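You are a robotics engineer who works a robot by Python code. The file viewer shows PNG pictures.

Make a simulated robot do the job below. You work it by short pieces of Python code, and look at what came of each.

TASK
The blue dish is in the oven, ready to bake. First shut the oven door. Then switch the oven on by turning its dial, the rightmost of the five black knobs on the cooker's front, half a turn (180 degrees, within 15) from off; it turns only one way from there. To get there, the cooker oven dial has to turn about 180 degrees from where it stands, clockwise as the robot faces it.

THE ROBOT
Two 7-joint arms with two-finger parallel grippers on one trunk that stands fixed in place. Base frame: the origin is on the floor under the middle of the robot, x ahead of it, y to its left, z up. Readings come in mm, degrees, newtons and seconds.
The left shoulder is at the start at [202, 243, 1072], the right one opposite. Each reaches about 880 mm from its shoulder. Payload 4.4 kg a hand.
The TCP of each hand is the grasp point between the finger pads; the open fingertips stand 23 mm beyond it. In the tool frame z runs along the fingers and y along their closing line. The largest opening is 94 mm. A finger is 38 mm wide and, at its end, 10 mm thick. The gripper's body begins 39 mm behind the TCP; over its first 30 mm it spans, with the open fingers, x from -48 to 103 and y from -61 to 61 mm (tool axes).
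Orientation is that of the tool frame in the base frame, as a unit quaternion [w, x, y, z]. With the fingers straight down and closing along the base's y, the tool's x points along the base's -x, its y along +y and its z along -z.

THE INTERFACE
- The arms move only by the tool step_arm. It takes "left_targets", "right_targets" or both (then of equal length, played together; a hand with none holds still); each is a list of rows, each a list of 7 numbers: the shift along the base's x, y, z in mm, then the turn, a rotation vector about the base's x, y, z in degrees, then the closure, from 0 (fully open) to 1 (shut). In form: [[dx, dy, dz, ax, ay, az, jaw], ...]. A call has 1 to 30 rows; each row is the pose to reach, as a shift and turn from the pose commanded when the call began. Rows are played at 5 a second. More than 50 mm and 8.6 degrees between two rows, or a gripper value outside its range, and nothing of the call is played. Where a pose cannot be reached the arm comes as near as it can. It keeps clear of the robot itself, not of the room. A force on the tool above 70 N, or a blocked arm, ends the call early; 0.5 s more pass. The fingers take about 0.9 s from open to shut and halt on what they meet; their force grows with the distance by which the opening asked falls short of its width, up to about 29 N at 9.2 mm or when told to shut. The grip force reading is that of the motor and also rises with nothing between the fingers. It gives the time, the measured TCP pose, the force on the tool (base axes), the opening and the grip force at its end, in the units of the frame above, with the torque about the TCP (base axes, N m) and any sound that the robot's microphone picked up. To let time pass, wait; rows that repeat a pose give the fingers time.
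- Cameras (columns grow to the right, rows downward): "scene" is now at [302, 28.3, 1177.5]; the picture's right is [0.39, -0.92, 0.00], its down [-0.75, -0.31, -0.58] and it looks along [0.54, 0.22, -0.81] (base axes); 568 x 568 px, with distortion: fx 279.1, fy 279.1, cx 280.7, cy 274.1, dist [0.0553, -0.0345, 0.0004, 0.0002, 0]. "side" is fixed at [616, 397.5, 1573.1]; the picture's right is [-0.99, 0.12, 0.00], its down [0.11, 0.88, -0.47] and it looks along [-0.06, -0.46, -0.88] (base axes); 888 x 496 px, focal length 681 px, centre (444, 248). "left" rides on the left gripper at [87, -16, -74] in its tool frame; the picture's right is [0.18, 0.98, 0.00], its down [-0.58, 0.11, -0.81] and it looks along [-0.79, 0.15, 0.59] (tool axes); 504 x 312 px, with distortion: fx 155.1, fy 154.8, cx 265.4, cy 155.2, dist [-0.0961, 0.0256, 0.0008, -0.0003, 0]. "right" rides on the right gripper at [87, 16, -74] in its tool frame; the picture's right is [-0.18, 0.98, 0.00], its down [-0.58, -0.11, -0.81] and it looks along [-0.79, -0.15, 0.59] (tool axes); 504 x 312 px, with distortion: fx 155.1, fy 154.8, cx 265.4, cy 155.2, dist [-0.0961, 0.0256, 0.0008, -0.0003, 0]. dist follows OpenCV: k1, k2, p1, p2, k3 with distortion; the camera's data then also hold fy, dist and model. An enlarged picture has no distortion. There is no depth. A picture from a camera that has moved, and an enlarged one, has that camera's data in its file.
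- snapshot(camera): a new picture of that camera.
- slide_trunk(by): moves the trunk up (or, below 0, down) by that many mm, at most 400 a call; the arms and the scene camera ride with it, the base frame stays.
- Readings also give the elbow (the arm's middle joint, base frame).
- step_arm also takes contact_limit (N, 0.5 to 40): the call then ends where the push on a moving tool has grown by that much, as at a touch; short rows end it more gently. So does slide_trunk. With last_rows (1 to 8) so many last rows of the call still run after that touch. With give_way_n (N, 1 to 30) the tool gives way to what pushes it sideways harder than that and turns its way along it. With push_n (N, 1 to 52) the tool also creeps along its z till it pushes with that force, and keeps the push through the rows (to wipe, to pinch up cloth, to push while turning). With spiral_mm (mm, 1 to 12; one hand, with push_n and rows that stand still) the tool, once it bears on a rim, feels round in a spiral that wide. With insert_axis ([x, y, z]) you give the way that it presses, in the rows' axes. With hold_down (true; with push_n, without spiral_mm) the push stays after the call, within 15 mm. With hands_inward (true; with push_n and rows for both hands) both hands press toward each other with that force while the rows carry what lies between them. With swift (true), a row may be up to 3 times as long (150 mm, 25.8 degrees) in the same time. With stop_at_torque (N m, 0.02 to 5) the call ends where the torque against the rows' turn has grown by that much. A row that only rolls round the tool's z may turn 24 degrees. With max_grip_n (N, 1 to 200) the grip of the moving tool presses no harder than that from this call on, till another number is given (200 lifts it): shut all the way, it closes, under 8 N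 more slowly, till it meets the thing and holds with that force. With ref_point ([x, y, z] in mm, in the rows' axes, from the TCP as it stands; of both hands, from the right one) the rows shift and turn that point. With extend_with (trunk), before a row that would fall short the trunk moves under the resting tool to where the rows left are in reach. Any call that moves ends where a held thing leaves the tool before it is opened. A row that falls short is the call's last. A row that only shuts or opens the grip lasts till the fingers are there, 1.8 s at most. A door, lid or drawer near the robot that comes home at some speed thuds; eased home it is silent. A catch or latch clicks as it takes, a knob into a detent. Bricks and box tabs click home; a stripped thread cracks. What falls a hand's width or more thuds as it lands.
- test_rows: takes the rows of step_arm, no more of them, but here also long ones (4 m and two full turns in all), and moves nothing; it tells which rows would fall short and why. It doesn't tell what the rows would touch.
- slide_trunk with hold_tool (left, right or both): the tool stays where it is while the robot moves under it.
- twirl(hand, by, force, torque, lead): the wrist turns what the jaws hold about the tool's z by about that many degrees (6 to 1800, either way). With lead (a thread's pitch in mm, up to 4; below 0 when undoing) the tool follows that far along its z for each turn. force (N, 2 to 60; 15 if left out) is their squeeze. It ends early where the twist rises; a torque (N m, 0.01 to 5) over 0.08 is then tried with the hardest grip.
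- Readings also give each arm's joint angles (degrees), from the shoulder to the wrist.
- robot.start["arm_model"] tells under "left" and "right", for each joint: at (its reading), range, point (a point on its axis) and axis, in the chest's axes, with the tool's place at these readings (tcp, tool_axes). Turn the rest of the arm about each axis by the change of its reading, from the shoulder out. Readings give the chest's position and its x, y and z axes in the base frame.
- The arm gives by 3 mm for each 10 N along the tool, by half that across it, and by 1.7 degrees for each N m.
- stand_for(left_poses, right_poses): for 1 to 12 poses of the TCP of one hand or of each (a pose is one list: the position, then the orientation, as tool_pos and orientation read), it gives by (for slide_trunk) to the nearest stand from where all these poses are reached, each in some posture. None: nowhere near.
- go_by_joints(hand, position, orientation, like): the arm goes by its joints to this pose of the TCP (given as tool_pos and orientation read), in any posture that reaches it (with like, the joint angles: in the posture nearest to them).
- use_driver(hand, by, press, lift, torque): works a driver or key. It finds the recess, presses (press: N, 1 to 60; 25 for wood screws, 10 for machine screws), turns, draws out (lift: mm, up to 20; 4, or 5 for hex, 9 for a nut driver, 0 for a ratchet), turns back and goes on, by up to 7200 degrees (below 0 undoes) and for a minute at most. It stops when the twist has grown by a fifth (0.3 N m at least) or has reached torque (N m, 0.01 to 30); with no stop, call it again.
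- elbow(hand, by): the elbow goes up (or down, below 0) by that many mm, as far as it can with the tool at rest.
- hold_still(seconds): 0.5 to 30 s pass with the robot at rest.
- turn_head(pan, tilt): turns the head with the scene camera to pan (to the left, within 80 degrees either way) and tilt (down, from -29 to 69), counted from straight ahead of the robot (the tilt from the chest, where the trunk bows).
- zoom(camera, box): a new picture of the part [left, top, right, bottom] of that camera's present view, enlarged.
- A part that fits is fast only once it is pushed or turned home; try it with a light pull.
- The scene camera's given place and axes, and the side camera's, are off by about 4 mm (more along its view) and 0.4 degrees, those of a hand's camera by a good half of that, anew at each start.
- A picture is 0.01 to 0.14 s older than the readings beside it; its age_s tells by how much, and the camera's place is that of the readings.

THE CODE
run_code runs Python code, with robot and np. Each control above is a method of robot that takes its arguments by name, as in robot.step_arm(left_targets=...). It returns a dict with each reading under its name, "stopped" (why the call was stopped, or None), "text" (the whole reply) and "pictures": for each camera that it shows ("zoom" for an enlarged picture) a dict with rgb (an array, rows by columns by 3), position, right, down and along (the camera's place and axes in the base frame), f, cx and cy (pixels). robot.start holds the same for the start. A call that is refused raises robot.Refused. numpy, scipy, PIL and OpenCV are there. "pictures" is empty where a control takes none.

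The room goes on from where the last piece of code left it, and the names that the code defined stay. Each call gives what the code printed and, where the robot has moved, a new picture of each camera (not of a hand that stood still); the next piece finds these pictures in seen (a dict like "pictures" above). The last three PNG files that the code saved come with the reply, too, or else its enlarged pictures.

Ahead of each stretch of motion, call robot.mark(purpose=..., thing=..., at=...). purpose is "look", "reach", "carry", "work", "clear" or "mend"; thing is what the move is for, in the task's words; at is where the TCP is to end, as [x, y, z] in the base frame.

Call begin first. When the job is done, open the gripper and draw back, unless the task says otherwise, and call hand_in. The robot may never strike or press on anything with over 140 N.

Request:
begin()

```text
The code runs in /workdir/runs/start0.
t: 0.0
left_tool_pos: [517.5, 334.3, 986.9]
left_orientation: [0.0, 0.001, 1.0, 0.0]
left_ft_force: [0.3, 0.1, 0.2]
left_ft_torque: [0.01, -0.02, 0.0]
left_gripper_width: 94.0
left_gripper_force: 0.0
left_joint angles: [42.3, 96.4, 4.7, 134.6, 101.8, -96.5, 56.7]
left_elbow: [302.2, 605.8, 1103.3]
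right_tool_pos: [609.2, -199.8, 1087.9]
right_orientation: [0.0, 0.0, 1.0, 0.0]
right_ft_force: [-0.6, 0.4, 0.1]
right_ft_torque: [0.01, 0.0, 0.02]
right_gripper_width: 93.8
right_gripper_force: 0.1
right_joint angles: [102.5, 70.3, -36.0, 118.2, 103.7, -115.2, 74.6]
right_elbow: [499.5, -490.7, 1095.1]
trunk travel left (down, up): [-95.0, 293.0]
chest position: [169.6, -0.1, 1086.6]
chest axes: [[0.8424, 0.0, -0.5389], [0.0, 1.0, 0.0], [0.5389, 0.0, 0.8424]]
head pan, tilt: [22.7, 54.5]
at 0 s; pictures: scene, right, left, side
```

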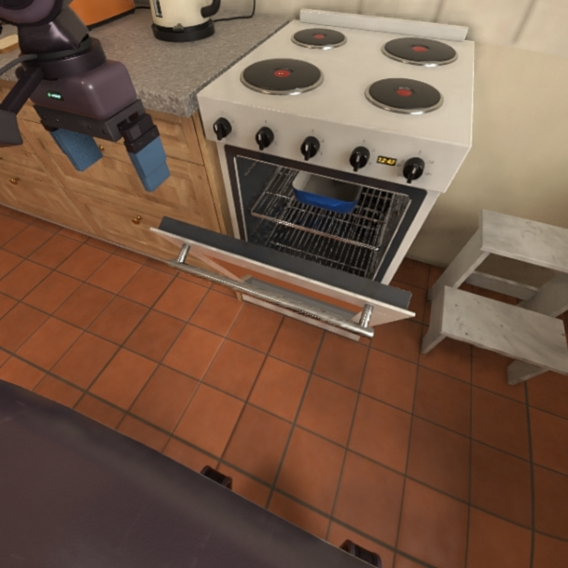

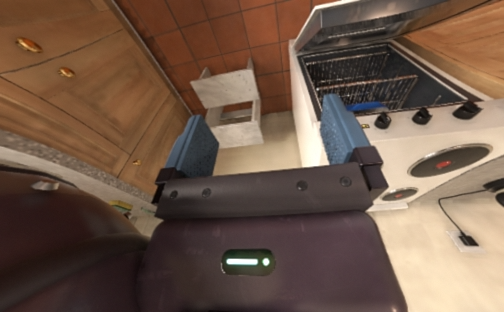

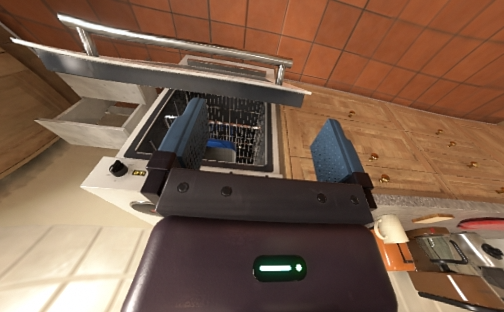

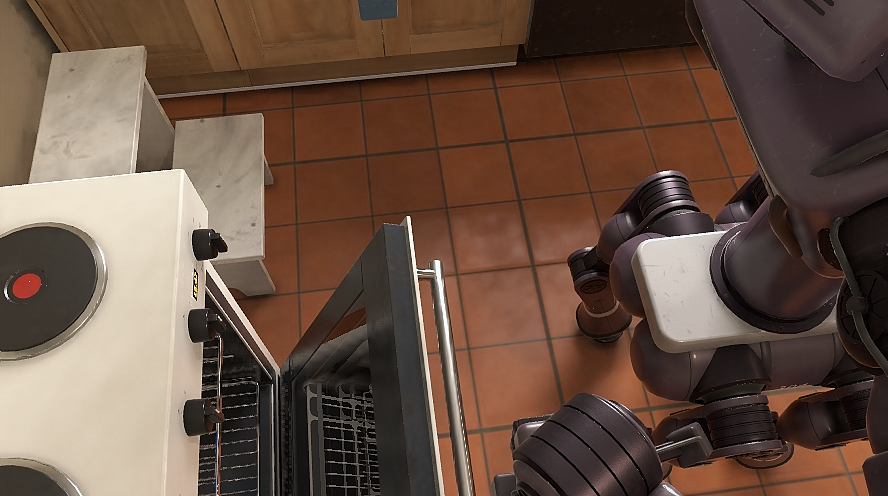

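```python
import numpy as np, cv2
from PIL import Image
S=robot.start
print(S.keys())
for k,v in S['pictures'].items():
    print(k,{a:(b if a!='rgb' else b.shape) for a,b in v.items()})
print(S['arm_model'])
z1=robot.zoom(camera='scene',box=[340,120,460,240])
z2=robot.zoom(camera='side',box=[150,190,290,330])
z3=robot.zoom(camera='scene',box=[130,90,450,410])
for i,z in enumerate([z1,z2,z3]):
    p=z['pictures']['zoom']; print({a:(b if a!='rgb' else b.shape) for a,b in p.items()})
    Image.fromarray(p['rgb']).save(f'z{i}.png')
```

```text
dict_keys(['stopped', 'text', 't', 'left_tool_pos', 'left_orientation', 'left_ft_force', 'left_ft_torque', 'left_gripper_width', 'left_gripper_force', 'left_joint angles', 'left_elbow', 'right_tool_pos', 'right_orientation', 'right_ft_force', 'right_ft_torque', 'right_gripper_width', 'right_gripper_force', 'right_joint angles', 'right_elbow', 'trunk travel left (down, up)', 'chest position', 'chest axes', 'head pan, tilt', 'pictures', 'arm_model'])
scene {'position': array([ 302. ,   28.3, 1177.5]), 'right': array([ 0.3866, -0.9222,  0.    ]), 'down': array([-0.7512, -0.3149, -0.5801]), 'along': array([ 0.535 ,  0.2243, -0.8145]), 'f': 279.1, 'cx': 280.7, 'cy': 274.1, 'fy': 279.1, 'dist': array([ 0.0553, -0.0345,  0.0004,  0.0002,  0.    ]), 'model': 'radial', 'age_s': 0.034, 'rgb': (568, 568, 3)}
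right {'position': array([ 521.5, -184.4, 1161.8]), 'right': array([0.1829, 0.9831, 0.001 ]), 'down': array([ 0.5823, -0.1092,  0.8056]), 'along': array([ 0.7921, -0.1468, -0.5925]), 'f': 155.1, 'cx': 265.4, 'cy': 155.2, 'fy': 154.8, 'dist': array([-0.0961,  0.0256,  0.0008, -0.0003,  0.    ]), 'model': 'radial', 'age_s': 0.024, 'rgb': (312, 504, 3)}
left {'position': array([ 430.3,  318.8, 1061.4]), 'right': array([-1.820e-01,  9.833e-01, -4.000e-04]), 'down': array([0.5815, 0.108 , 0.8064]), 'along': array([ 0.7929,  0.1466, -0.5914]), 'f': 155.1, 'cx': 265.4, 'cy': 155.2, 'fy': 154.8, 'dist': array([-0.0961,  0.0256,  0.0008, -0.0003,  0.    ]), 'model': 'radial', 'age_s': 0.021, 'rgb': (312, 504, 3)}
side {'position': array([ 616. ,  397.5, 1573.1]), 'right': array([-0.9922,  0.125 ,  0.    ]), 'down': array([ 0.1106,  0.8777, -0.4662]), 'along': array([-0.0583, -0.4626, -0.8847]), 'f': 681.4, 'cx': 444.0, 'cy': 248.0, 'age_s': 0.015, 'rgb': (496, 888, 3)}
{'left': {'at': [42.32, 96.35, 4.69, 134.57, 101.78, -96.55, 56.72], 'range': [[-66.0, 170.0], [-23.0, 147.0], [-147.0, 147.0], [2.0, 144.0], [-164.0, 164.0], [-115.0, 115.0], [-172.0, 172.0]], 'point': [[20.0, 170.8, 0.0], [34.7, 243.1, 5.4], [48.9, 353.1, 23.1], [103.7, 603.4, 86.7], [165.8, 529.2, 148.9], [259.2, 334.0, 240.5], [288.9, 334.0, 194.2]], 'axis': [[0.0, -0.9553, -0.2955], [0.7394, -0.199, 0.6432], [-0.1266, -0.9794, -0.1575], [0.7194, 0.0187, -0.6943], [-0.3977, 0.8306, -0.3898], [-0.7043, -0.5486, -0.4505], [-0.5389, 0.0, 0.8424]], 'slides': [False, False, False, False, False, False, False], 'tcp': [346.5, 334.0, 104.1], 'tool_axes': [[-0.8424, 0.0001, -0.5389], [0.0001, 1.0, 0.0], [0.5389, 0.0, -0.8424]]}, 'right': {'at': [102.48, 70.28, -36.05, 118.19, 103.66, -115.17, 74.55], 'range': [[-66.0, 170.0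], [-23.0, 147.0], [-147.0, 147.0], [2.0, 144.0], [-164.0, 164.0], [-115.0, 115.0], [-172.0, 172.0]], 'point': [[20.0, -170.8, 0.0], [41.3, -236.9, 25.4], [107.2, -318.4, 65.9], [269.9, -489.5, 183.9], [287.6, -404.3, 259.2], [281.5, -199.3, 373.9], [311.2, -199.3, 327.5]], 'axis': [[0.0, -0.9553, 0.2955], [0.2161, -0.2885, -0.9328], [0.5864, -0.7255, 0.3603], [-0.7584, -0.3354, 0.5589], [-0.026, 0.8724, 0.4881], [0.812, -0.2664, 0.5194], [0.5388, 0.0, -0.8424]], 'slides': [False, False, False, False, False, False, False], 'tcp': [368.8, -199.3, 237.4], 'tool_axes': [[-0.8424, 0.0, -0.5388], [0.0, 1.0, 0.0], [0.5388, 0.0, -0.8424]]}}
{'position': array([ 302. ,   28.3, 1177.5]), 'right': array([ 0.3866, -0.9222,  0.    ]), 'down': array([-0.7512, -0.3149, -0.5801]), 'along': array([ 0.535 ,  0.2243, -0.8145]), 'f': 1339.6, 'cx': -279.2, 'cy': 729.0, 'age_s': 0.034, 'rgb': (568, 568, 3)}
{'position': array([ 616. ,  397.5, 1573.1]), 'right': array([-0.9922,  0.125 ,  0.    ]), 'down': array([ 0.1106,  0.8777, -0.4662]), 'along': array([-0.0583, -0.4626, -0.8847]), 'f': 2414.0, 'cx': 1237.6, 'cy': 205.5, 'age_s': 0.015, 'rgb': (496, 888, 3)}
{'position': array([ 302. ,   28.3, 1177.5]), 'right': array([ 0.3866, -0.9222,  0.    ]), 'down': array([-0.7512, -0.3149, -0.5801]), 'along': array([ 0.535 ,  0.2243, -0.8145]), 'f': 502.6, 'cx': 267.8, 'cy': 326.1, 'age_s': 0.034, 'rgb': (568, 568, 3)}
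at 0 s; pictures: z0.png, z1.png, z2.png
```

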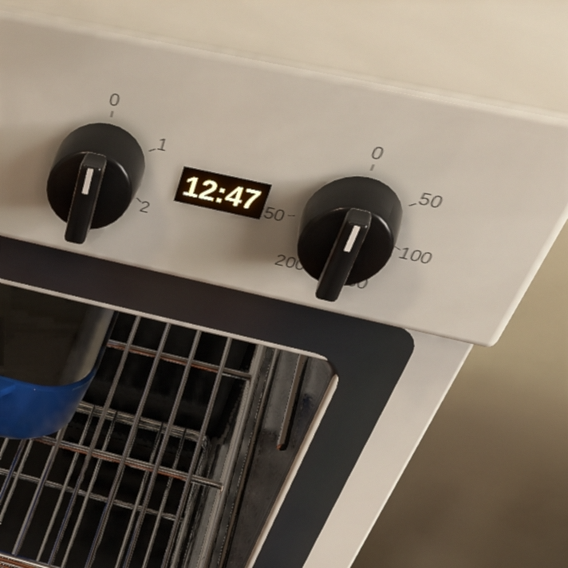

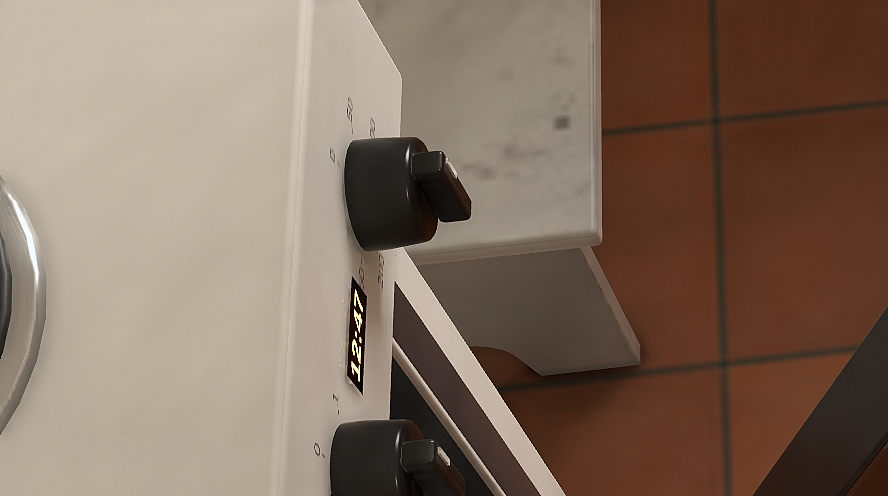

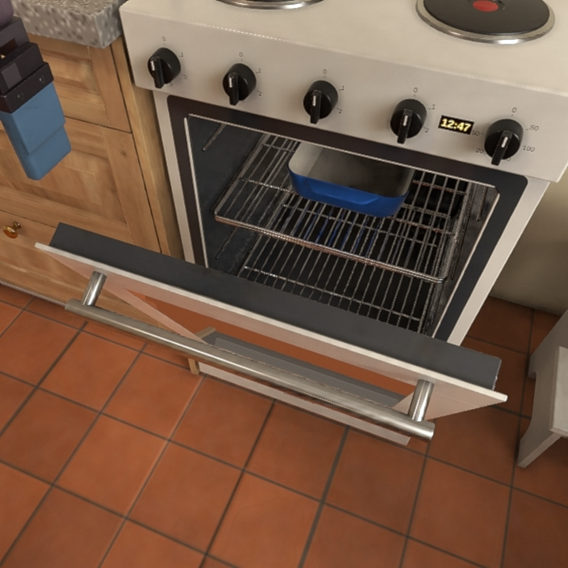

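```python
def ray(p,u,v):
    if 'dist' in p:
        K=np.array([[p['f'],0,p['cx']],[0,p.get('fy',p['f']),p['cy']],[0,0,1.]])
        xy=cv2.undistortPointsIter(np.array([[[u,v]]],float),K,np.array(p['dist'],float),None,None,(3,100,1e-9))[0,0]
    else:
        xy=[(u-p['cx'])/p['f'],(v-p['cy'])/p['f']]
    d=xy[0]*np.array(p['right'])+xy[1]*np.array(p['down'])+np.array(p['along'])
    return np.array(p['position'],float),d/np.linalg.norm(d)
def tri(*obs):
    A=np.zeros((3,3));b=np.zeros(3);R=[ray(*o) for o in obs]
    for o,d in R:
        M=np.eye(3)-np.outer(d,d);A+=M;b+=M@o
    X=np.linalg.solve(A,b)
    return X.round(1),[round(float(np.linalg.norm(np.cross(X-o,d))),1) for o,d in R]
def proj(p,X):
    X=np.atleast_2d(np.array(X,float))-p['position']
    c=np.stack([X@p['right'],X@p['down'],X@p['along']],1)
    K=np.array([[p['f'],0,p['cx']],[0,p.get('fy',p['f']),p['cy']],[0,0,1.]])
    return cv2.projectPoints(c,np.zeros(3),np.zeros(3),K,np.array(p.get('dist',np.zeros(5)),float))[0][:,0]
def onplane(p,u,v,n,P):
    o,d=ray(p,u,v); n=np.array(n,float); return o+d*((np.array(P)-o)@n)/(d@n)
Z0,Z1,Z2=[z['pictures']['zoom'] for z in (z1,z2,z3)]
def zm(cam,box,name):
    p=robot.zoom(camera=cam,box=box)['pictures']['zoom']; Image.fromarray(p['rgb']).save(name+'.png'); return p
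A=zm('side',[320,190,520,302],'a')
B=zm('scene',[330,260,430,360],'b')
C=zm('side',[130,300,480,496],'c')
print('dial mark',tri((Z0,352,238),(Z1,451.5,168)))
print('dial rib bottom',tri((Z0,326,298),(Z1,470,208)))
print('0',tri((Z0,377,153),(Z1,332.5,156)))
print('50',tri((Z0,431,200),(Z1,349.5,108)))
print('clock TR',tri((Z0,271,185),(Z1,353,278)))
print('clock TL',tri((Z0,184,167),(Z1,346,375)))
print('clock BL',tri((Z0,174,201),(Z1,362,394)))
print('panel corner BR',tri((Z0,494,346),(Z1,402,74)))
print('knob4 mark',tri((Z0,88,181),(Z1,443,457)))
```

```text
dial mark (array([830.1, -22.8, 857.9]), [0.9, 0.9])
dial rib bottom (array([832. , -23.2, 828.4]), [1.0, 1.0])
0 (array([863.9, -21.9, 875.1]), [1.1, 1.1])
50 (array([864.1, -48.7, 860.8]), [1.2, 1.2])
clock TR (array([862.7,  12.5, 853.3]), [1.1, 1.1])
clock TL (array([863.1,  48.3, 852.9]), [1.7, 1.7])
clock BL (array([863.1,  48.1, 837. ]), [1.7, 1.7])
panel corner BR (array([866.2, -98.6, 801.8]), [0.7, 0.7])
knob4 mark (array([829.8,  82.8, 857.3]), [1.6, 1.6])
at 0 s; pictures: a.png, b.png, c.png
```

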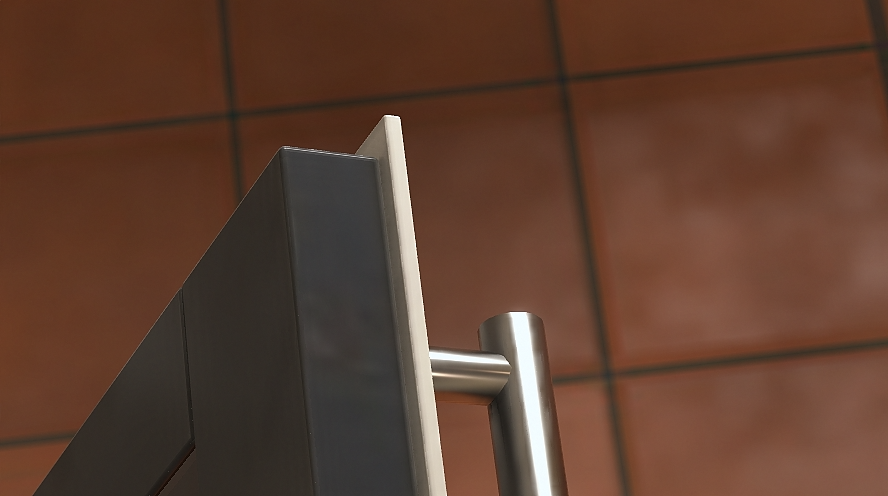

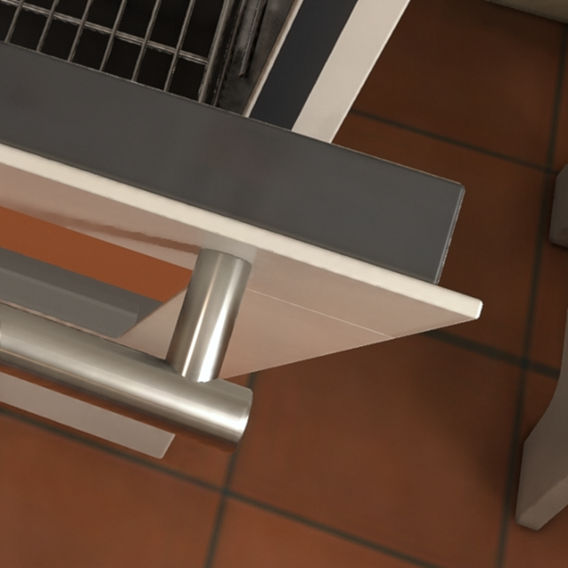

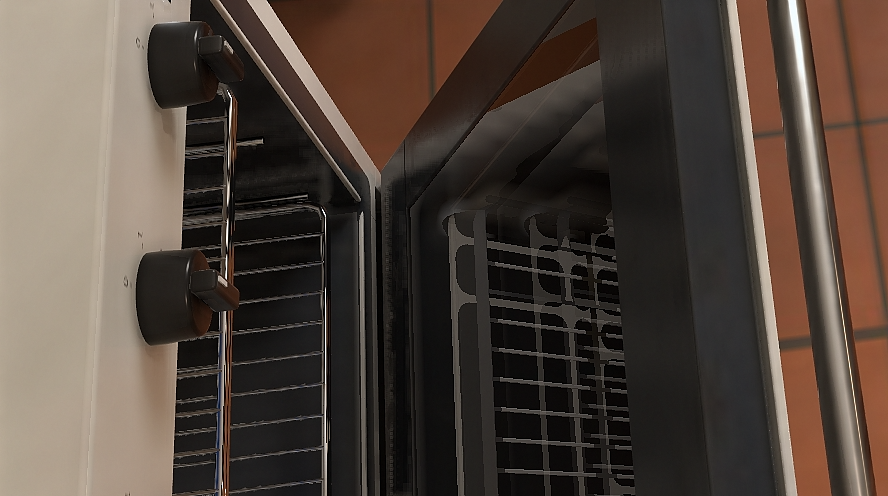

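```python
P=S['pictures']
print('door outer corner',tri((A,392,117),(B,481,308)))
print('door inner corner',tri((A,282,148),(B,463,186)))
print('door inner corner2',tri((A,377,159),(B,438,284)))
print('handle end',tri((A,510,325),(B,243,415)))
print('handle post',tri((A,510,372),(B,192,380)))
print('rack corner',tri((C,228,90),(Z2,441,281)))
D=zm('left',[0,0,340,170],'d')
E=zm('scene',[140,200,240,300],'e')
F=zm('right',[270,0,504,145],'f')
```

```text
door outer corner (array([605.1, -99.7, 732.3]), [0.5, 0.5])
door inner corner (array([640.8, -86.1, 742.7]), [0.0, 0.0])
door inner corner2 (array([611.4, -87.2, 728.1]), [0.5, 0.5])
handle end (array([573.1, -48.6, 673.8]), [0.3, 0.3])
handle post (array([575.6, -28.9, 679.8]), [0.0, 0.0])
rack corner (array([925.2, -29.4, 534.3]), [3.1, 3.1])
at 0 s; pictures: d.png, e.png, f.png
```

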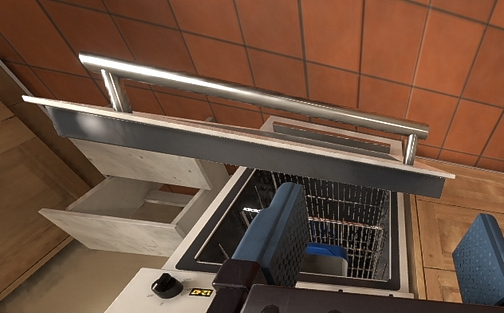

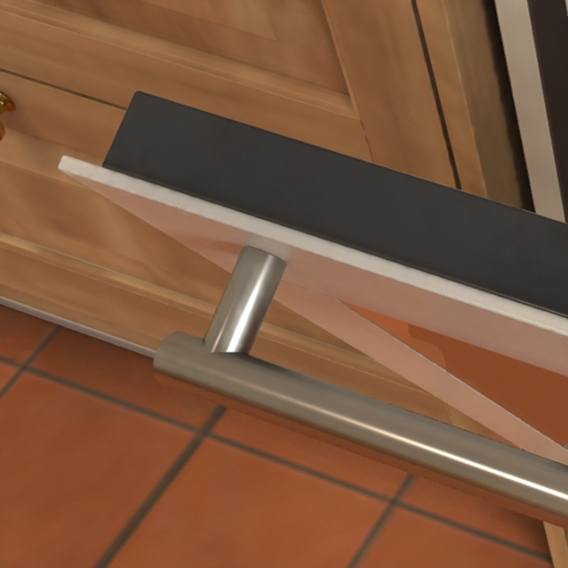

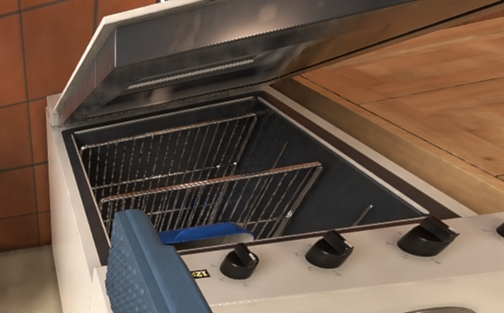

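```python
print('door L corner',tri((E,61,162),(D,454,177)))
print('door L inner',tri((E,138,92),(D,440,198)))
print('handle L end',tri((E,166,353),(D,427,131)))
print('handle L post',tri((E,222,366),(D,413,128)))
print('handle R end',tri((A,510,325),(B,243,415),(D,81,61)))
print('door R corner',tri((A,392,117),(B,481,308),(D,23,98)))
print('rack L',tri((F,321,164),(Z2,215,217)))
print('rack R',tri((F,101,201),(Z2,441,281),(C,228,90)))
# hinge
print(onplane(C,383,176,[0,1,0],[0,-87,0]))
print(onplane(P['side'],280,368,[0,1,0],[0,-87,0]))
print(onplane(A,33,494,[0,1,0],[0,-86.5,0]))
print(onplane(B,222,378,[0,1,0],[0,-99.7,0]), onplane(B,478,319,[0,1,0],[0,-99.7,0]))
print('F outer bottom',onplane(F,52,112,[0,1,0],[0,-99.7,0]),onplane(F,103,18,[0,1,0],[0,-99.7,0]),onplane(F,60,128,[0,1,0],[0,-99.7,0]))
print('frame',onplane(Z0,473,345,[0,1,0],[0,-99,0]),onplane(Z0,354,566,[0,1,0],[0,-99,0]))
G=zm('right',[280,20,340,80],'g')
H=zm('scene',[225,255,385,355],'h')
```

```text
door L corner (array([601.8, 459.5, 735.8]), [5.6, 5.6])
door L inner (array([638.5, 447.8, 744.8]), [5.1, 5.1])
handle L end (array([566.8, 407.8, 679.7]), [3.9, 3.9])
handle L post (array([568.7, 384.4, 678.9]), [2.3, 2.3])
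handle R end (array([569.7, -47. , 687.1]), [5.9, 3.5, 5.7])
door R corner (array([602.7, -98.1, 739.7]), [3.7, 1.9, 3.4])
rack L (array([914.2, 391.4, 539.6]), [2.6, 2.6])
rack R (array([922.6, -28.2, 535.8]), [3.0, 1.9, 4.7])
[902.94099253 -87.         177.26909243]
[902.56182451 -87.         187.72758801]
[756.49758236 -86.5        498.7485158 ]
[838.77629973 -99.7        217.24862991] [600.8564017  -99.7        732.78557387]
F outer bottom [830.95520797 -99.7        241.60669759] [588.96151869 -99.7        769.57849643] [805.72829664 -99.7        414.62750489]
frame [907.8876474  -99.         771.52671253] [896.40946597 -99.         631.00779336]
at 0 s; pictures: g.png, h.png
```

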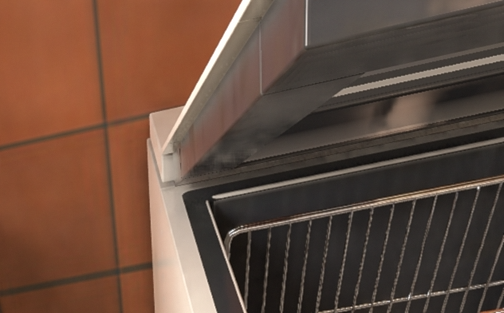

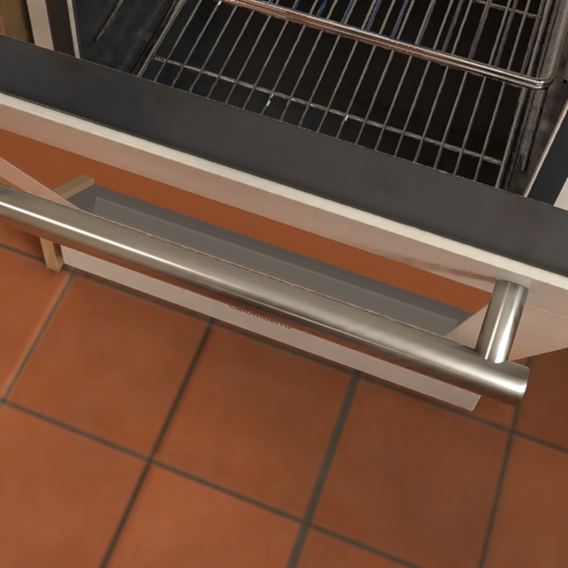

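```python
from scipy.spatial.transform import Rotation as Rot, Slerp
from scipy.optimize import least_squares
def q2R(q): return Rot.from_quat([q[1],q[2],q[3],q[0]])
def R2q(R): 
    q=R.as_quat(); return [float(q[3]),float(q[0]),float(q[1]),float(q[2])]
def fk(hand,q,st=S):
    m=S['arm_model'][hand]; R=np.eye(3);t=np.zeros(3);pts=[]
    for i in range(7):
        p=np.array(m['point'][i]);a=np.array(m['axis'][i]);a=a/np.linalg.norm(a)
        pts.append(R@p+t)
        Ri=Rot.from_rotvec(a*np.radians(q[i]-m['at'][i])).as_matrix()
        t=R@(p-Ri@p)+t;R=R@Ri
    Cx=np.array(st['chest axes']).T;c=np.array(st['chest position'])
    return Cx@(R@np.array(m['tcp'])+t)+c, Cx@R@np.array(m['tool_axes']).T, [Cx@p+c for p in pts]
for h in ('left','right'):
    p,R,pts=fk(h,S[h+'_joint angles']);print(p,R.round(2),np.round(pts))
def Rfwd(pitch,roll):
    # roll 0: camera (tool x) up; positive = clockwise as the robot sees it
    R0=Rot.from_matrix(np.array([[0,0,1],[0,-1,0],[1,0,0.]]).T)
    return Rot.from_euler('y',pitch,degrees=True)*Rot.from_euler('x',roll,degrees=True)*R0
def row(st,h,p,R,j):
    return [*map(float,np.array(p)-st[h+'_tool_pos']),*map(float,(R*q2R(st[h+'_orientation']).inv()).as_rotvec(degrees=True)),float(j)]
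HG=np.array([875,0,178.])
def arc(p,a): return Rot.from_euler('y',a,degrees=True).apply(np.array(p)-HG)+HG
for roll in (90,-90):
  for pit in (5,20):
    y=260
    R=Rfwd(pit,roll);g=np.array([571,y,679.]);pre=g-60*R.apply([0,0,1])
    rows=[row(S,'left',pre,R,.5),row(S,'left',g,R,.5),row(S,'left',arc(g,25),Rfwd(30,roll),.5)]
    print(roll,pit,robot.test_rows(left_targets=rows)['text'])
for r0 in (-180,-90,0):
    rows=[row(S,'right',[760,-23,845],Rfwd(0,r0-(1 if r0==0 else 0)),.5)]+[row(S,'right',[816,-23,845],Rfwd(0,r0+a),.5) for a in (0,45,90,135,180)]
    print(r0,robot.test_rows(right_targets=rows)['text'])
```

```text
[517.45858547 333.7947634  987.61145106] [[-1.  0.  0.]
 [ 0.  1.  0.]
 [-0.  0. -1.]] [[ 186.  171. 1076.]
 [ 202.  243. 1072.]
 [ 223.  353. 1080.]
 [ 304.  603. 1104.]
 [ 389.  529. 1123.]
 [ 517.  334. 1150.]
 [ 517.  334. 1095.]]
[ 608.05559146 -199.52997347 1088.27246015] [[-1.  0.  0.]
 [ 0.  1.  0.]
 [-0.  0. -1.]] [[ 186. -171. 1076.]
 [ 218. -237. 1086.]
 [ 295. -319. 1084.]
 [ 496. -490. 1096.]
 [ 551. -405. 1150.]
 [ 608. -200. 1250.]
 [ 608. -200. 1195.]]
90 5 left hand would fall short: row 1, 2, 3 (row 1: joint 1, 7 at its end (1 is at the shoulder); short by 140.0 mm and 52.0 degrees; another posture of the arm reaches the last pose; with extend_with the robot looks for a place from which the rows are in reach)
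90 20 left hand would fall short: row 1, 2, 3 (row 1: joint 1, 7 at its end (1 is at the shoulder); short by 117.0 mm and 43.0 degrees; another posture of the arm reaches the last pose; with extend_with the robot looks for a place from which the rows are in reach)
-90 5 left hand would fall short: row 1, 2, 3 (row 1: joint 1, 4 at its end (1 is at the shoulder); short by 215.0 mm and 81.0 degrees; another posture of the arm reaches the last pose; with extend_with the robot looks for a place from which the rows are in reach)
-90 20 left hand would fall short: row 1, 2, 3 (row 1: joint 1, 4 at its end (1 is at the shoulder); short by 182.0 mm and 67.0 degrees; another posture of the arm reaches the last pose; with extend_with the robot looks for a place from which the rows are in reach)
-180 right hand would fall short: row 6 (row 6: the arm would meet the robot's body; short by 0.0 mm and 47.0 degrees; another posture of the arm reaches the last pose; with extend_with the robot looks for a place from which the rows are in reach)
-90 right hand would fall short: row 4, 5 (row 4: the arm would meet the robot's body; short by 0.0 mm and 48.0 degrees; another posture of the arm reaches the last pose; with extend_with the robot looks for a place from which the rows are in reach)
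0 right hand would fall short: row 1, 2, 3 (row 1: the arm would meet the robot's body; short by 27.0 mm and 15.0 degrees; another posture of the arm reaches the last pose; with extend_with the robot looks for a place from which the rows are in reach)
at 0 s; pictures: scene, side
```

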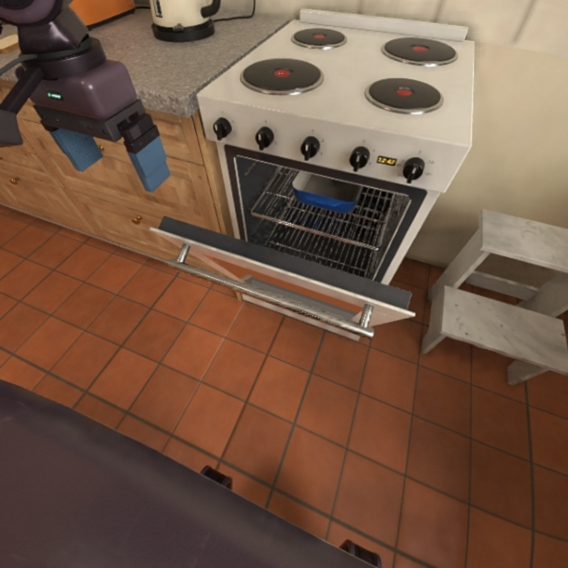

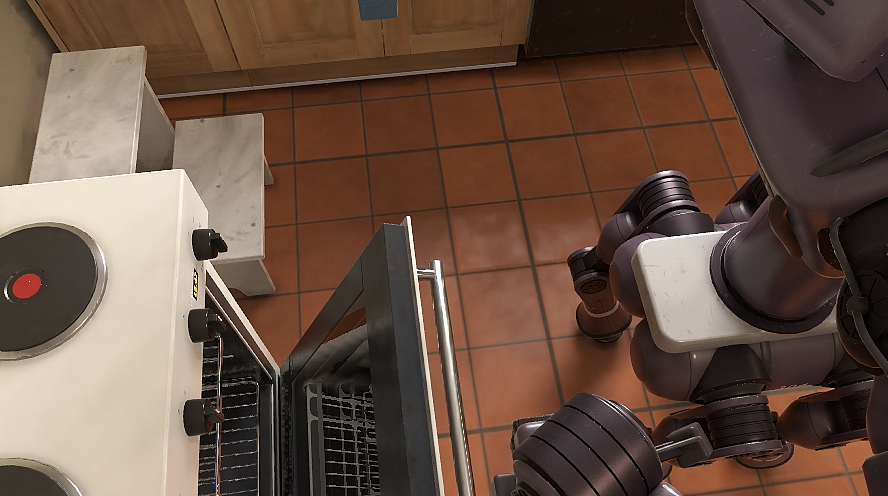

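```python
def ik(hand,p,R,q0,st=S,w=0.02):
    m=S['arm_model'][hand];lo,hi=np.array(m['range']).T
    Rm=R.as_matrix();q0=np.array(q0,float)
    def f(q):
        P_,R_,_=fk(hand,q,st)
        return np.r_[P_-p,3*Rot.from_matrix(R_@Rm.T).as_rotvec(degrees=True),w*(q-q0)]
    r=least_squares(f,np.clip(q0,lo+1,hi-1),bounds=(lo,hi))
    return r.x,np.linalg.norm(r.fun[:6])
np.set_printoptions(suppress=True,linewidth=200,precision=1)
for h,y in (('left',300),('right',40)):
 for roll in (90,-90):
  for pit in (10,30):
    R=Rfwd(pit,roll);g=np.array([571,y,679.]);pre=g-60*R.apply([0,0,1])
    q=S[h+'_joint angles']
    print(h,roll,pit)
    for p_,R_ in ((pre,R),(g,R),(arc(g,25),Rfwd(30,roll))):
        q,e=ik(h,p_,R_,q);print('   ',q,round(e,1),fk(h,q)[2][3])
for h in ('left','right'):
    q=S[h+'_joint angles']
    for r in (-180,-90,0,90):
        q,e=ik(h,np.array([816,-23,845]),Rfwd(0,r),q);print(h,r,q,round(e,1),fk(h,q)[2][3])
```

```text
left 90 10
    [  1.1  -6.1  13.7 123.3  53.8 -18.4  37. ] 0.0 [ 17.6 212.  741.7]
    [ 11.4  -7.3  17.9 116.8  48.8 -21.2  38.9] 0.0 [ 78.5 203.1 717.5]
    [ 54.8  -0.6  30.3  97.5   6.1 -56.4  69.6] 0.0 [356.6 202.5 731.5]
left 90 30
    [  5.5  -2.5  13.4 132.8  16.2 -46.7  75.7] 0.0 [ 43.7 234.6 728.1]
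    [ 13.4  -1.4  14.6 123.3  14.6 -44.5  75.8] 0.0 [ 92.8 238.3 710.9]
    [ 50.6   8.7  19.5  97.3   7.5 -55.1  82.8] 0.0 [346.  262.7 725.5]
left -90 10
    [ 29.5  70.2 -59.2 124.7 -61.5 -69.8  25.9] 0.0 [249.8 575.  902.7]
    [ 35.6  67.8 -57.7 118.  -56.6 -64.7  25.9] 0.0 [278.  562.7 890.4]
    [ 73.3  68.9 -62.4  98.3   3.9 -45.   -2.4] 0.0 [434.3 521.7 965.1]
left -90 30
    [ 26.1  74.  -46.2 133.9 -29.4 -62.1   7.5] 0.0 [244.8 588.1 929.5]
    [ 32.4  69.5 -47.1 124.3 -26.3 -57.    6. ] 0.0 [268.6 571.5 902.8]
    [ 65.1  65.  -49.6  98.    5.7 -45.6 -12.8] 0.0 [415.6 518.5 928. ]
right 90 10
    [  82.    21.6 -104.5  107.5  -30.8 -115.    21.9] 0.0 [ 495.5 -255.3  830.6]
    [  84.1   23.7 -101.9  101.4  -27.8 -106.4   24.2] 0.0 [ 507.4 -263.5  845.4]
    [ 98.4  30.5 -83.2  82.3   7.7 -70.7   7.8] 0.0 [ 565.4 -273.4  946.8]
right 90 30
    [ 111.    16.4 -119.9  115.8   17.6 -106.9   53.5] 0.0 [ 574.1 -169.7  985.7]
    [ 110.7   18.  -121.6  107.2   15.5  -97.2   51.9] 0.0 [ 575.8 -180.8  985. ]
    [ 120.7   26.3 -116.9   82.    24.   -63.6   34.3] 0.0 [ 593.4 -212.4 1066.9]
right -90 10
    [ 42.9  18.2 -66.5 107.3 -64.4 -81.4 172. ] 0.1 [ 284.5 -300.3  710.4]
    [ 43.9  16.  -58.4 101.  -62.6 -72.6 172. ] 0.0 [ 292.5 -286.1  710.4]
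    [ 71.6  14.7 -39.3  81.5 -16.8 -67.8 150.6] 0.0 [ 461.9 -233.4  796.5]
right -90 30
    [ 58.5  22.9 -72.6 116.1 -31.3 -98.8 172. ] 0.0 [ 385.5 -304.6  749.3]
    [ 58.   22.7 -67.3 107.5 -29.8 -88.9 172. ] 0.0 [ 385.  -303.9  748.9]
    [ 79.2  22.4 -53.2  81.8  -8.5 -70.5 163.1] 0.0 [ 501.8 -263.1  838.5]
left -180 [ 81.8  28.5 -60.5  87.8 -35.8 -70.5  89.4] 0.0 [514.8 294.5 860.5]
left -90 [100.3  34.  -87.3  88.2 -20.8 -80.7  18.7] 0.0 [569.3 291.8 963.7]
left 0 [ 120.2   29.8 -115.8   87.9   -2.6  -85.3  -49.2] 0.0 [ 594.4  234.7 1069.7]
left 90 [ 136.3   15.9 -142.4   87.3   17.5  -82.2 -115.6] 0.0 [ 577.2  132.  1145.9]
right -180 [ 98.7  40.3 -87.1  93.  -22.1 -79.4 109.6] 0.0 [ 561.7 -333.9  968.5]
right -90 [ 72.6  29.5 -48.8  92.4 -39.7 -63.4 172. ] 0.0 [ 477.3 -321.   823.5]
right 0 [ 56.3 -23.   13.9  92.4 -21.6 -17.3 172. ] 10.7 [317.5 -56.8 766.3]
right 90 [ 55.3  -6.2  -6.2  91.5 129.1  31.1 130.8] 0.1 [ 347.6 -146.8  738.8]
at 0 s; pictures: none, as the robot has not moved
```

```python
def ease(n): 
    s=np.arange(1,n+1)/n; return 0.5*s+0.5*(3*s*s-2*s**3)
def lin(p0,R0,p1,R1,n):
    sl=Slerp([0,1],Rot.concatenate([R0,R1]))
    return [(np.array(p0)+(np.array(p1)-np.array(p0))*s,sl(min(s,1.))) for s in ease(n)]
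h='left'
p0=np.array(S[h+'_tool_pos']);R0=q2R(S[h+'_orientation'])
for y in (180,240,300):
  for pit in (10,20,30):
    R=Rfwd(pit,-90);g=np.array([571,y,679.]);pre=g-60*R.apply([0,0,1])
    path=lin(p0,R0,pre,R,16)+[(g,R),(arc(g,12),Rfwd((pit+30)/2,-90)),(arc(g,25),Rfwd(30,-90)),(arc(g,25)+[-60,0,35],Rfwd(30,-90)),([760,-23,845],Rfwd(0,-180))]+[([816,-23,845],Rfwd(0,a)) for a in (-180,-135,-90,-45,0)]+[([700,-23,845],Rfwd(0,0))]
    print(y,pit,robot.test_rows(left_targets=[row(S,h,p,R_,.5) for p,R_ in path])['text'])
```

```text
180 10 left hand would fall short: row 6, 7, 8, 9, 10, 11, 12, 13, 14, 15, 16, 17, 18, 19, 20, 21, 22, 23, 24, 25, 26, 27 (row 6: joint 1, 4 at its end (1 is at the shoulder); short by 12.0 mm and 4.0 degrees; another posture of the arm reaches the last pose; with extend_with the robot looks for a place from which the rows are in reach)
180 20 left hand would fall short: row 7, 8, 11, 12, 13, 14, 15, 16, 17, 18, 19, 20, 21, 22, 23, 24, 25, 26, 27 (row 7: joint 1, 4 at its end (1 is at the shoulder); short by 16.0 mm and 6.0 degrees; another posture of the arm reaches the last pose; with extend_with the robot looks for a place from which the rows are in reach)
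180 30 left hand would fall short: row 11, 12, 13, 14, 15, 16, 17, 18, 19, 20, 21, 22, 23, 24, 25, 26, 27 (row 11: joint 1, 2 at its end (1 is at the shoulder); short by 7.0 mm and 2.0 degrees; another posture of the arm reaches the last pose; with extend_with the robot looks for a place from which the rows are in reach)
240 10 left hand would fall short: row 6, 7, 8, 9, 10, 11, 12, 13, 14, 15, 16, 17, 18, 19, 20, 21, 22, 23, 24, 25, 26, 27 (row 6: joint 1, 4 at its end (1 is at the shoulder); short by 8.0 mm and 3.0 degrees; another posture of the arm reaches the last pose; with extend_with the robot looks for a place from which the rows are in reach)
240 20 left hand would fall short: row 7, 8, 9, 12, 13, 14, 15, 16, 17, 18, 19, 20, 21, 22, 23, 24, 25, 26, 27 (row 7: joint 1, 4 at its end (1 is at the shoulder); short by 14.0 mm and 5.0 degrees; another posture of the arm reaches the last pose; with extend_with the robot looks for a place from which the rows are in reach)
240 30 left hand would fall short: row 13, 14, 15, 16, 17, 18, 19, 20, 21, 22, 23, 24, 25, 26, 27 (row 13: joint 1, 2 at its end (1 is at the shoulder); short by 12.0 mm and 4.0 degrees; another posture of the arm reaches the last pose; with extend_with the robot looks for a place from which the rows are in reach)
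300 10 left hand would fall short: row 6, 7, 8, 9, 10, 12, 13, 14, 15, 16, 17, 18, 19, 21, 22, 23, 24, 25, 26, 27 (row 6: joint 1, 4 at its end (1 is at the shoulder); short by 4.0 mm and 1.0 degrees; another posture of the arm reaches the last pose; with extend_with the robot looks for a place from which the rows are in reach)
300 20 left hand would fall short: row 8, 13, 14, 15, 16, 17, 18, 19, 21, 22, 23, 24, 25, 26, 27 (row 8: joint 1, 4 at its end (1 is at the shoulder); short by 22.0 mm and 9.0 degrees; another posture of the arm reaches the last pose; with extend_with the robot looks for a place from which the rows are in reach)
300 30 left hand would fall short: row 15, 16, 17, 18, 19, 21, 22, 23, 24, 25, 26, 27 (row 15: joint 1, 2 at its end (1 is at the shoulder); short by 9.0 mm and 3.0 degrees; another posture of the arm reaches the last pose; with extend_with the robot looks for a place from which the rows are in reach)
at 0 s; pictures: scene, side
```

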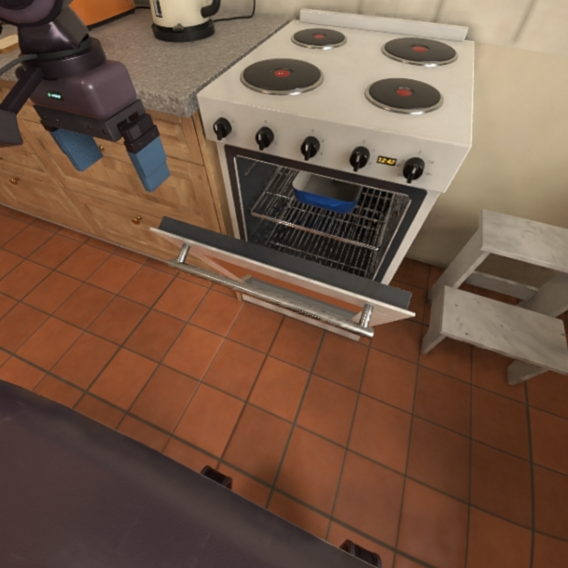

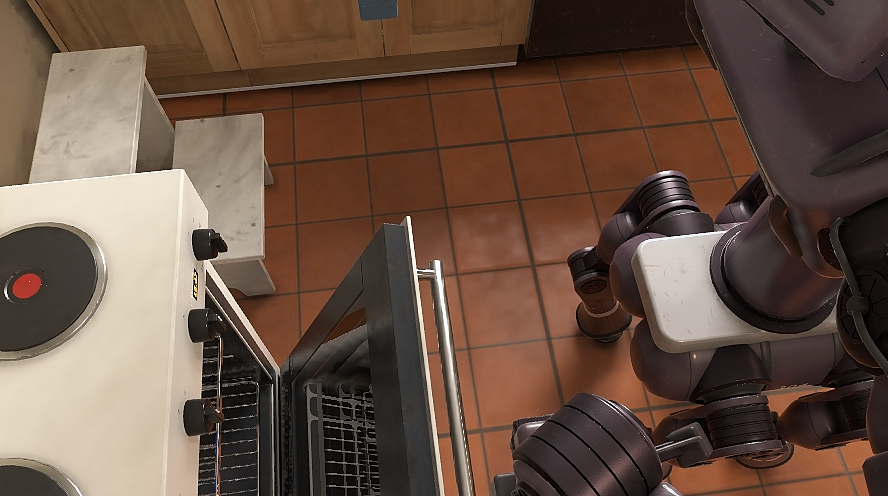

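```python
def jpath(h,q0,q1,p0,p1,n,st=S):
    q0=np.array(q0);e0=np.array(p0)-fk(h,q0,st)[0];e1=np.array(p1)-fk(h,q1,st)[0];out=[]
    for s in ease(n):
        p,R,_=fk(h,q0+(q1-q0)*s,st);out.append((p+e0*(1-s)+e1*s,Rot.from_matrix(R)))
    return out
def T(h,path,st=S): return robot.test_rows(**{h+'_targets':[row(st,h,p,R_,.5) for p,R_ in path]})['text'][:230]
h='left'
for y in (200,300):
  for pit in (15,30):
    R=Rfwd(pit,-90);g=np.array([571,y,679.]);pre=g-60*R.apply([0,0,1])
    q1,e=ik(h,pre,R,S[h+'_joint angles'])
    jp=jpath(h,S[h+'_joint angles'],q1,p0,pre,14)
    tail=[(g,R),(arc(g,12),Rfwd((pit+30)/2,-90)),(arc(g,25),Rfwd(30,-90)),(arc(g,25)+[-60,0,35],Rfwd(30,-90)),([760,-23,845],Rfwd(0,-180))]+[([816,-23,845],Rfwd(0,a)) for a in (-180,-135,-90,-45,0)]+[([700,-23,845],Rfwd(0,0))]
    print(y,pit,T(h,jp+tail))
    print(np.array([p for p,_ in jp]).T)
h='right'
pr=np.array(S[h+'_tool_pos']);Rr=q2R(S[h+'_orientation'])
for y in (40,120):
  for pit in (15,30):
    R=Rfwd(pit,90);g=np.array([571,y,679.]);pre=g-60*R.apply([0,0,1])
    tail=[(g,R),(arc(g,12),Rfwd((pit+30)/2,90)),(arc(g,25),Rfwd(30,90)),(arc(g,25)+[-60,0,35],Rfwd(30,90)),([760,-23,845],Rfwd(0,0))]+[([816,-23,845],Rfwd(0,a)) for a in (0,45,90,135,180)]+[([700,-23,845],Rfwd(0,180))]
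    print(h,y,pit,T(h,lin(pr,Rr,pre,R,14)+tail))
```

```text
200 15 every row is in reach
[[529.7 543.9 558.1 570.9 581.  587.6 590.2 588.7 582.9 572.9 559.4 543.7 527.4 513. ]
 [341.8 350.8 360.  367.6 371.8 371.  363.6 349.3 328.4 302.6 274.1 245.7 220.3 200. ]
 [966.8 940.6 910.  876.6 842.2 808.9 778.3 751.8 730.3 714.2 703.4 697.3 694.8 694.5]]
200 30 every row is in reach
[[526.8 537.6 548.4 558.2 566.  571.1 573.3 572.2 567.9 560.7 551.1 540.1 528.9 519. ]
 [339.3 344.9 349.9 353.1 353.1 348.9 339.7 325.5 306.6 284.5 260.8 237.5 216.6 200. ]
 [968.4 944.4 916.3 885.6 854.  823.1 794.4 769.1 748.2 732.1 720.8 713.8 710.3 709. ]]
300 15 every row is in reach
[[530.6 545.9 561.4 575.4 586.5 593.6 596.4 594.4 587.7 576.6 562.  545.1 528.1 513. ]
 [343.  354.3 367.3 380.8 392.7 401.2 404.4 401.2 391.4 375.9 356.6 335.9 316.2 300. ]
 [968.2 944.3 916.5 886.7 856.3 826.9 799.5 774.8 753.1 734.8 719.9 708.4 700.  694.5]]
300 30 every row is in reach
[[527.7 539.7 551.9 563.1 572.  577.9 580.2 578.8 573.7 565.3 554.3 542.  529.7 519. ]
 [340.  347.3 355.6 363.9 370.9 375.5 376.5 373.3 365.8 354.5 340.7 325.9 311.8 300. ]
 [969.9 948.  922.6 895.  866.6 838.7 812.3 788.2 767.  749.  734.3 722.9 714.6 709. ]]
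right 40 15 right hand would fall short: row 19, 20, 21 (row 19: the arm would meet the robot's body; short by 6.0 mm and 18.0 degrees; another posture of the arm reaches the last pose; with extend_with the robot looks for a place from which 
right 40 30 right hand would fall short: row 19, 20, 21 (row 19: the arm would meet the robot's body; short by 6.0 mm and 19.0 degrees; another posture of the arm reaches the last pose; with extend_with the robot looks for a place from which 
right 120 15 right hand would fall short: row 19, 20, 21 (row 19: the arm would meet the robot's body; short by 11.0 mm and 19.0 degrees; another posture of the arm reaches the last pose; with extend_with the robot looks for a place from which
right 120 30 right hand would fall short: row 19, 20, 21 (row 19: the arm would meet the robot's body; short by 11.0 mm and 19.0 degrees; another posture of the arm reaches the last pose; with extend_with the robot looks for a place from which
at 0 s; pictures: scene, side
```

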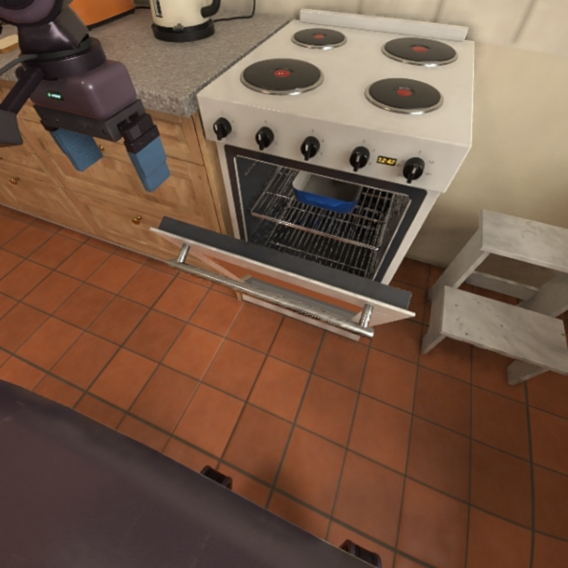

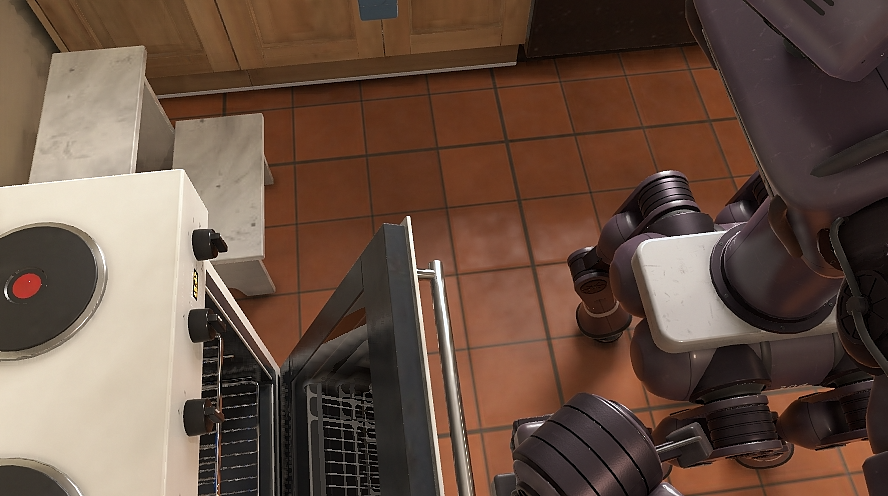

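```python
h='left'
def hand_pts(w):
    pts=[]
    for x in (-19,0,19):
        for s in (-1,1):
            for z in np.linspace(-39,23,8):
                for t in (0,10+(23-z)*0.25): pts.append([x,s*(w/2+t),z])
    for x in np.linspace(-48,103,8):
        for y in np.linspace(-61,61,7):
            for z in (-39,-70,-100): pts.append([x,y,z])
    return np.array(pts)
def clear(path,w=55):
    o=[]
    for p,R in path:
        X=R.apply(hand_pts(w))+p
        o.append(min(np.hypot(X[:,0]-571,X[:,2]-679).min()-10,np.hypot(X[:,0]-603,X[:,2]-735).min()))
    return np.array(o)
cands={}
for y in (200,240):
 for pit in (15,25):
  for k in (0.0,0.25,0.45):
    R=Rfwd(pit,-90);g=np.array([571,y,679.]);pre=g-65*R.apply([0,0,1])
    q1,e=ik(h,pre,R,S[h+'_joint angles'])
    jp=jpath(h,S[h+'_joint angles'],q1,p0,pre,18); lp=lin(p0,R0,pre,R,18)
    pa=[(np.array([b[0][0]+k*(a[0][0]-b[0][0]),b[0][1]+k*(a[0][1]-b[0][1]),a[0][2]]),a[1]) for a,b in zip(jp,lp)]
    tail=[(g,R),(arc(g,12),Rfwd((pit+30)/2,-90)),(arc(g,25),Rfwd(30,-90)),(arc(g,25)+[-60,0,35],Rfwd(30,-90)),([760,-23,845],Rfwd(0,-180))]+[([816,-23,845],Rfwd(0,a)) for a in (-180,-135,-90,-45,0)]+[([700,-23,845],Rfwd(0,0))]
    cands[y,pit,k]=pa
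    print(y,pit,k,round(clear(pa).min()),round(max(np.degrees((pa[i+1][1]*pa[i][1].inv()).magnitude()) for i in range(17)),1),T(h,pa+tail))
```

```text
200 15 0.0 36 8.5 left hand would fall short: row 10, 11, 12, 13, 14, 15, 16, 17, 18, 19, 20, 21, 22, 23, 24, 25, 26, 27, 28, 29 (row 10: joint 1, 2 at its end (1 is at the shoulder); short by 12.0 mm and 4.0 degrees; another posture of the arm rea
200 15 0.25 22 8.5 every row is in reach
200 15 0.45 10 8.5 every row is in reach
200 25 0.0 38 8.0 left hand would fall short: row 11, 12, 13, 14, 15, 16, 17, 18, 19, 20, 21, 22, 23, 24, 25, 26, 27, 28, 29 (row 11: joint 1, 2 at its end (1 is at the shoulder); short by 11.0 mm and 4.0 degrees; another posture of the arm reaches
200 25 0.25 29 8.0 every row is in reach
200 25 0.45 21 8.0 every row is in reach
240 15 0.0 36 8.4 left hand would fall short: row 11, 12, 13, 14, 15, 16, 17, 18, 19, 20, 21, 22, 23, 24, 25, 26, 27, 28, 29 (row 11: joint 1, 2 at its end (1 is at the shoulder); short by 16.0 mm and 7.0 degrees; another posture of the arm reaches
240 15 0.25 22 8.4 every row is in reach
240 15 0.45 11 8.4 every row is in reach
240 25 0.0 39 8.0 left hand would fall short: row 12, 13, 14, 15, 16, 17, 18, 19, 20, 21, 22, 23, 24, 25, 26, 27, 28, 29 (row 12: joint 1, 2 at its end (1 is at the shoulder); short by 9.0 mm and 4.0 degrees; another posture of the arm reaches the 
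240 25 0.25 30 8.0 every row is in reach
240 25 0.45 23 8.0 every row is in reach
at 0 s; pictures: scene, side
```

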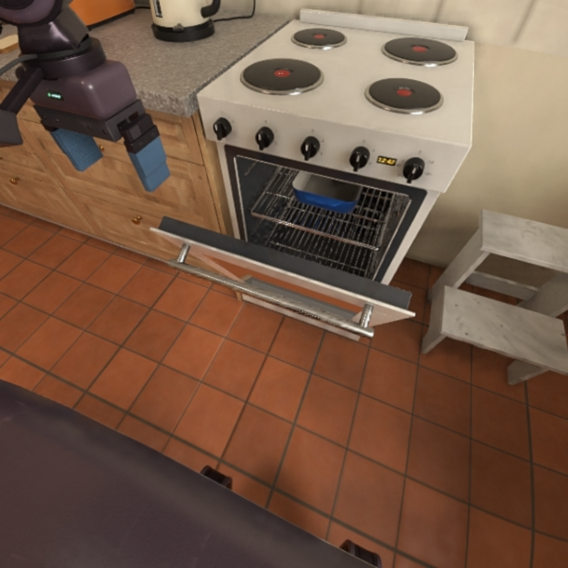

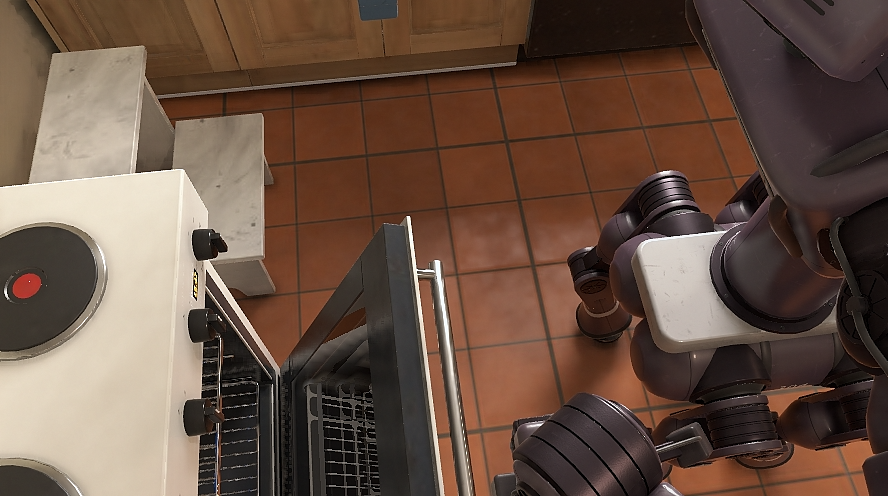

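```python
def show(r,h='left'):
    print('stopped:',r['stopped'])
    for k in r:
        if k.startswith(h) or k in('t','chest position') or 'sound' in k: print(' ',k,r[k])
a_,b_=cands[200,25,0.25],cands[200,25,0.45]
pa=[((a[0]+b[0])/2,a[1]) for a,b in zip(a_,b_)]
rows=[row(S,'left',p,R,min(0.42,0.42*(i+1)/8)) for i,(p,R) in enumerate(pa)]
print(robot.test_rows(left_targets=rows)['text'])
robot.mark(purpose='reach',thing='oven door handle',at=[571,200,679])
r=robot.step_arm(left_targets=rows);print(r['text'])
```

```text
every row is in reach
t: 4.1
left_tool_pos: [513.2, 200.2, 706.1]
left_orientation: [0.381, 0.595, 0.597, 0.38]
left_ft_force: [0.6, 0.5, -0.2]
left_ft_torque: [0.02, -0.01, -0.01]
left_gripper_width: 55.1
left_gripper_force: 0.1
left_joint angles: [50.6, 63.3, -75.4, 133.8, -36.2, -83.8, 11.0]
left_elbow: [345.2, 531.7, 874.2]
right_tool_pos: [609.2, -199.8, 1088.0]
right_orientation: [0.0, 0.0, 1.0, 0.0]
right_ft_force: [0.4, 0.3, 0.1]
right_ft_torque: [-0.02, 0.02, -0.03]
right_gripper_width: 93.8
right_gripper_force: 0.2
right_joint angles: [102.4, 70.3, -36.1, 118.2, 103.6, -115.1, 74.5]
right_elbow: [493.2, -491.6, 1098.1]
left joints allow a turn about the tool's z of: [230.0, -270.0]
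trunk travel left (down, up): [-95.0, 293.0]
chest position: [169.5, -0.1, 1086.8]
chest axes: [[0.8427, 0.0, -0.5384], [0.0, 1.0, 0.0], [0.5384, 0.0, 0.8427]]
head pan, tilt: [22.7, 54.5]
at 4 s; pictures: scene, left, side
```

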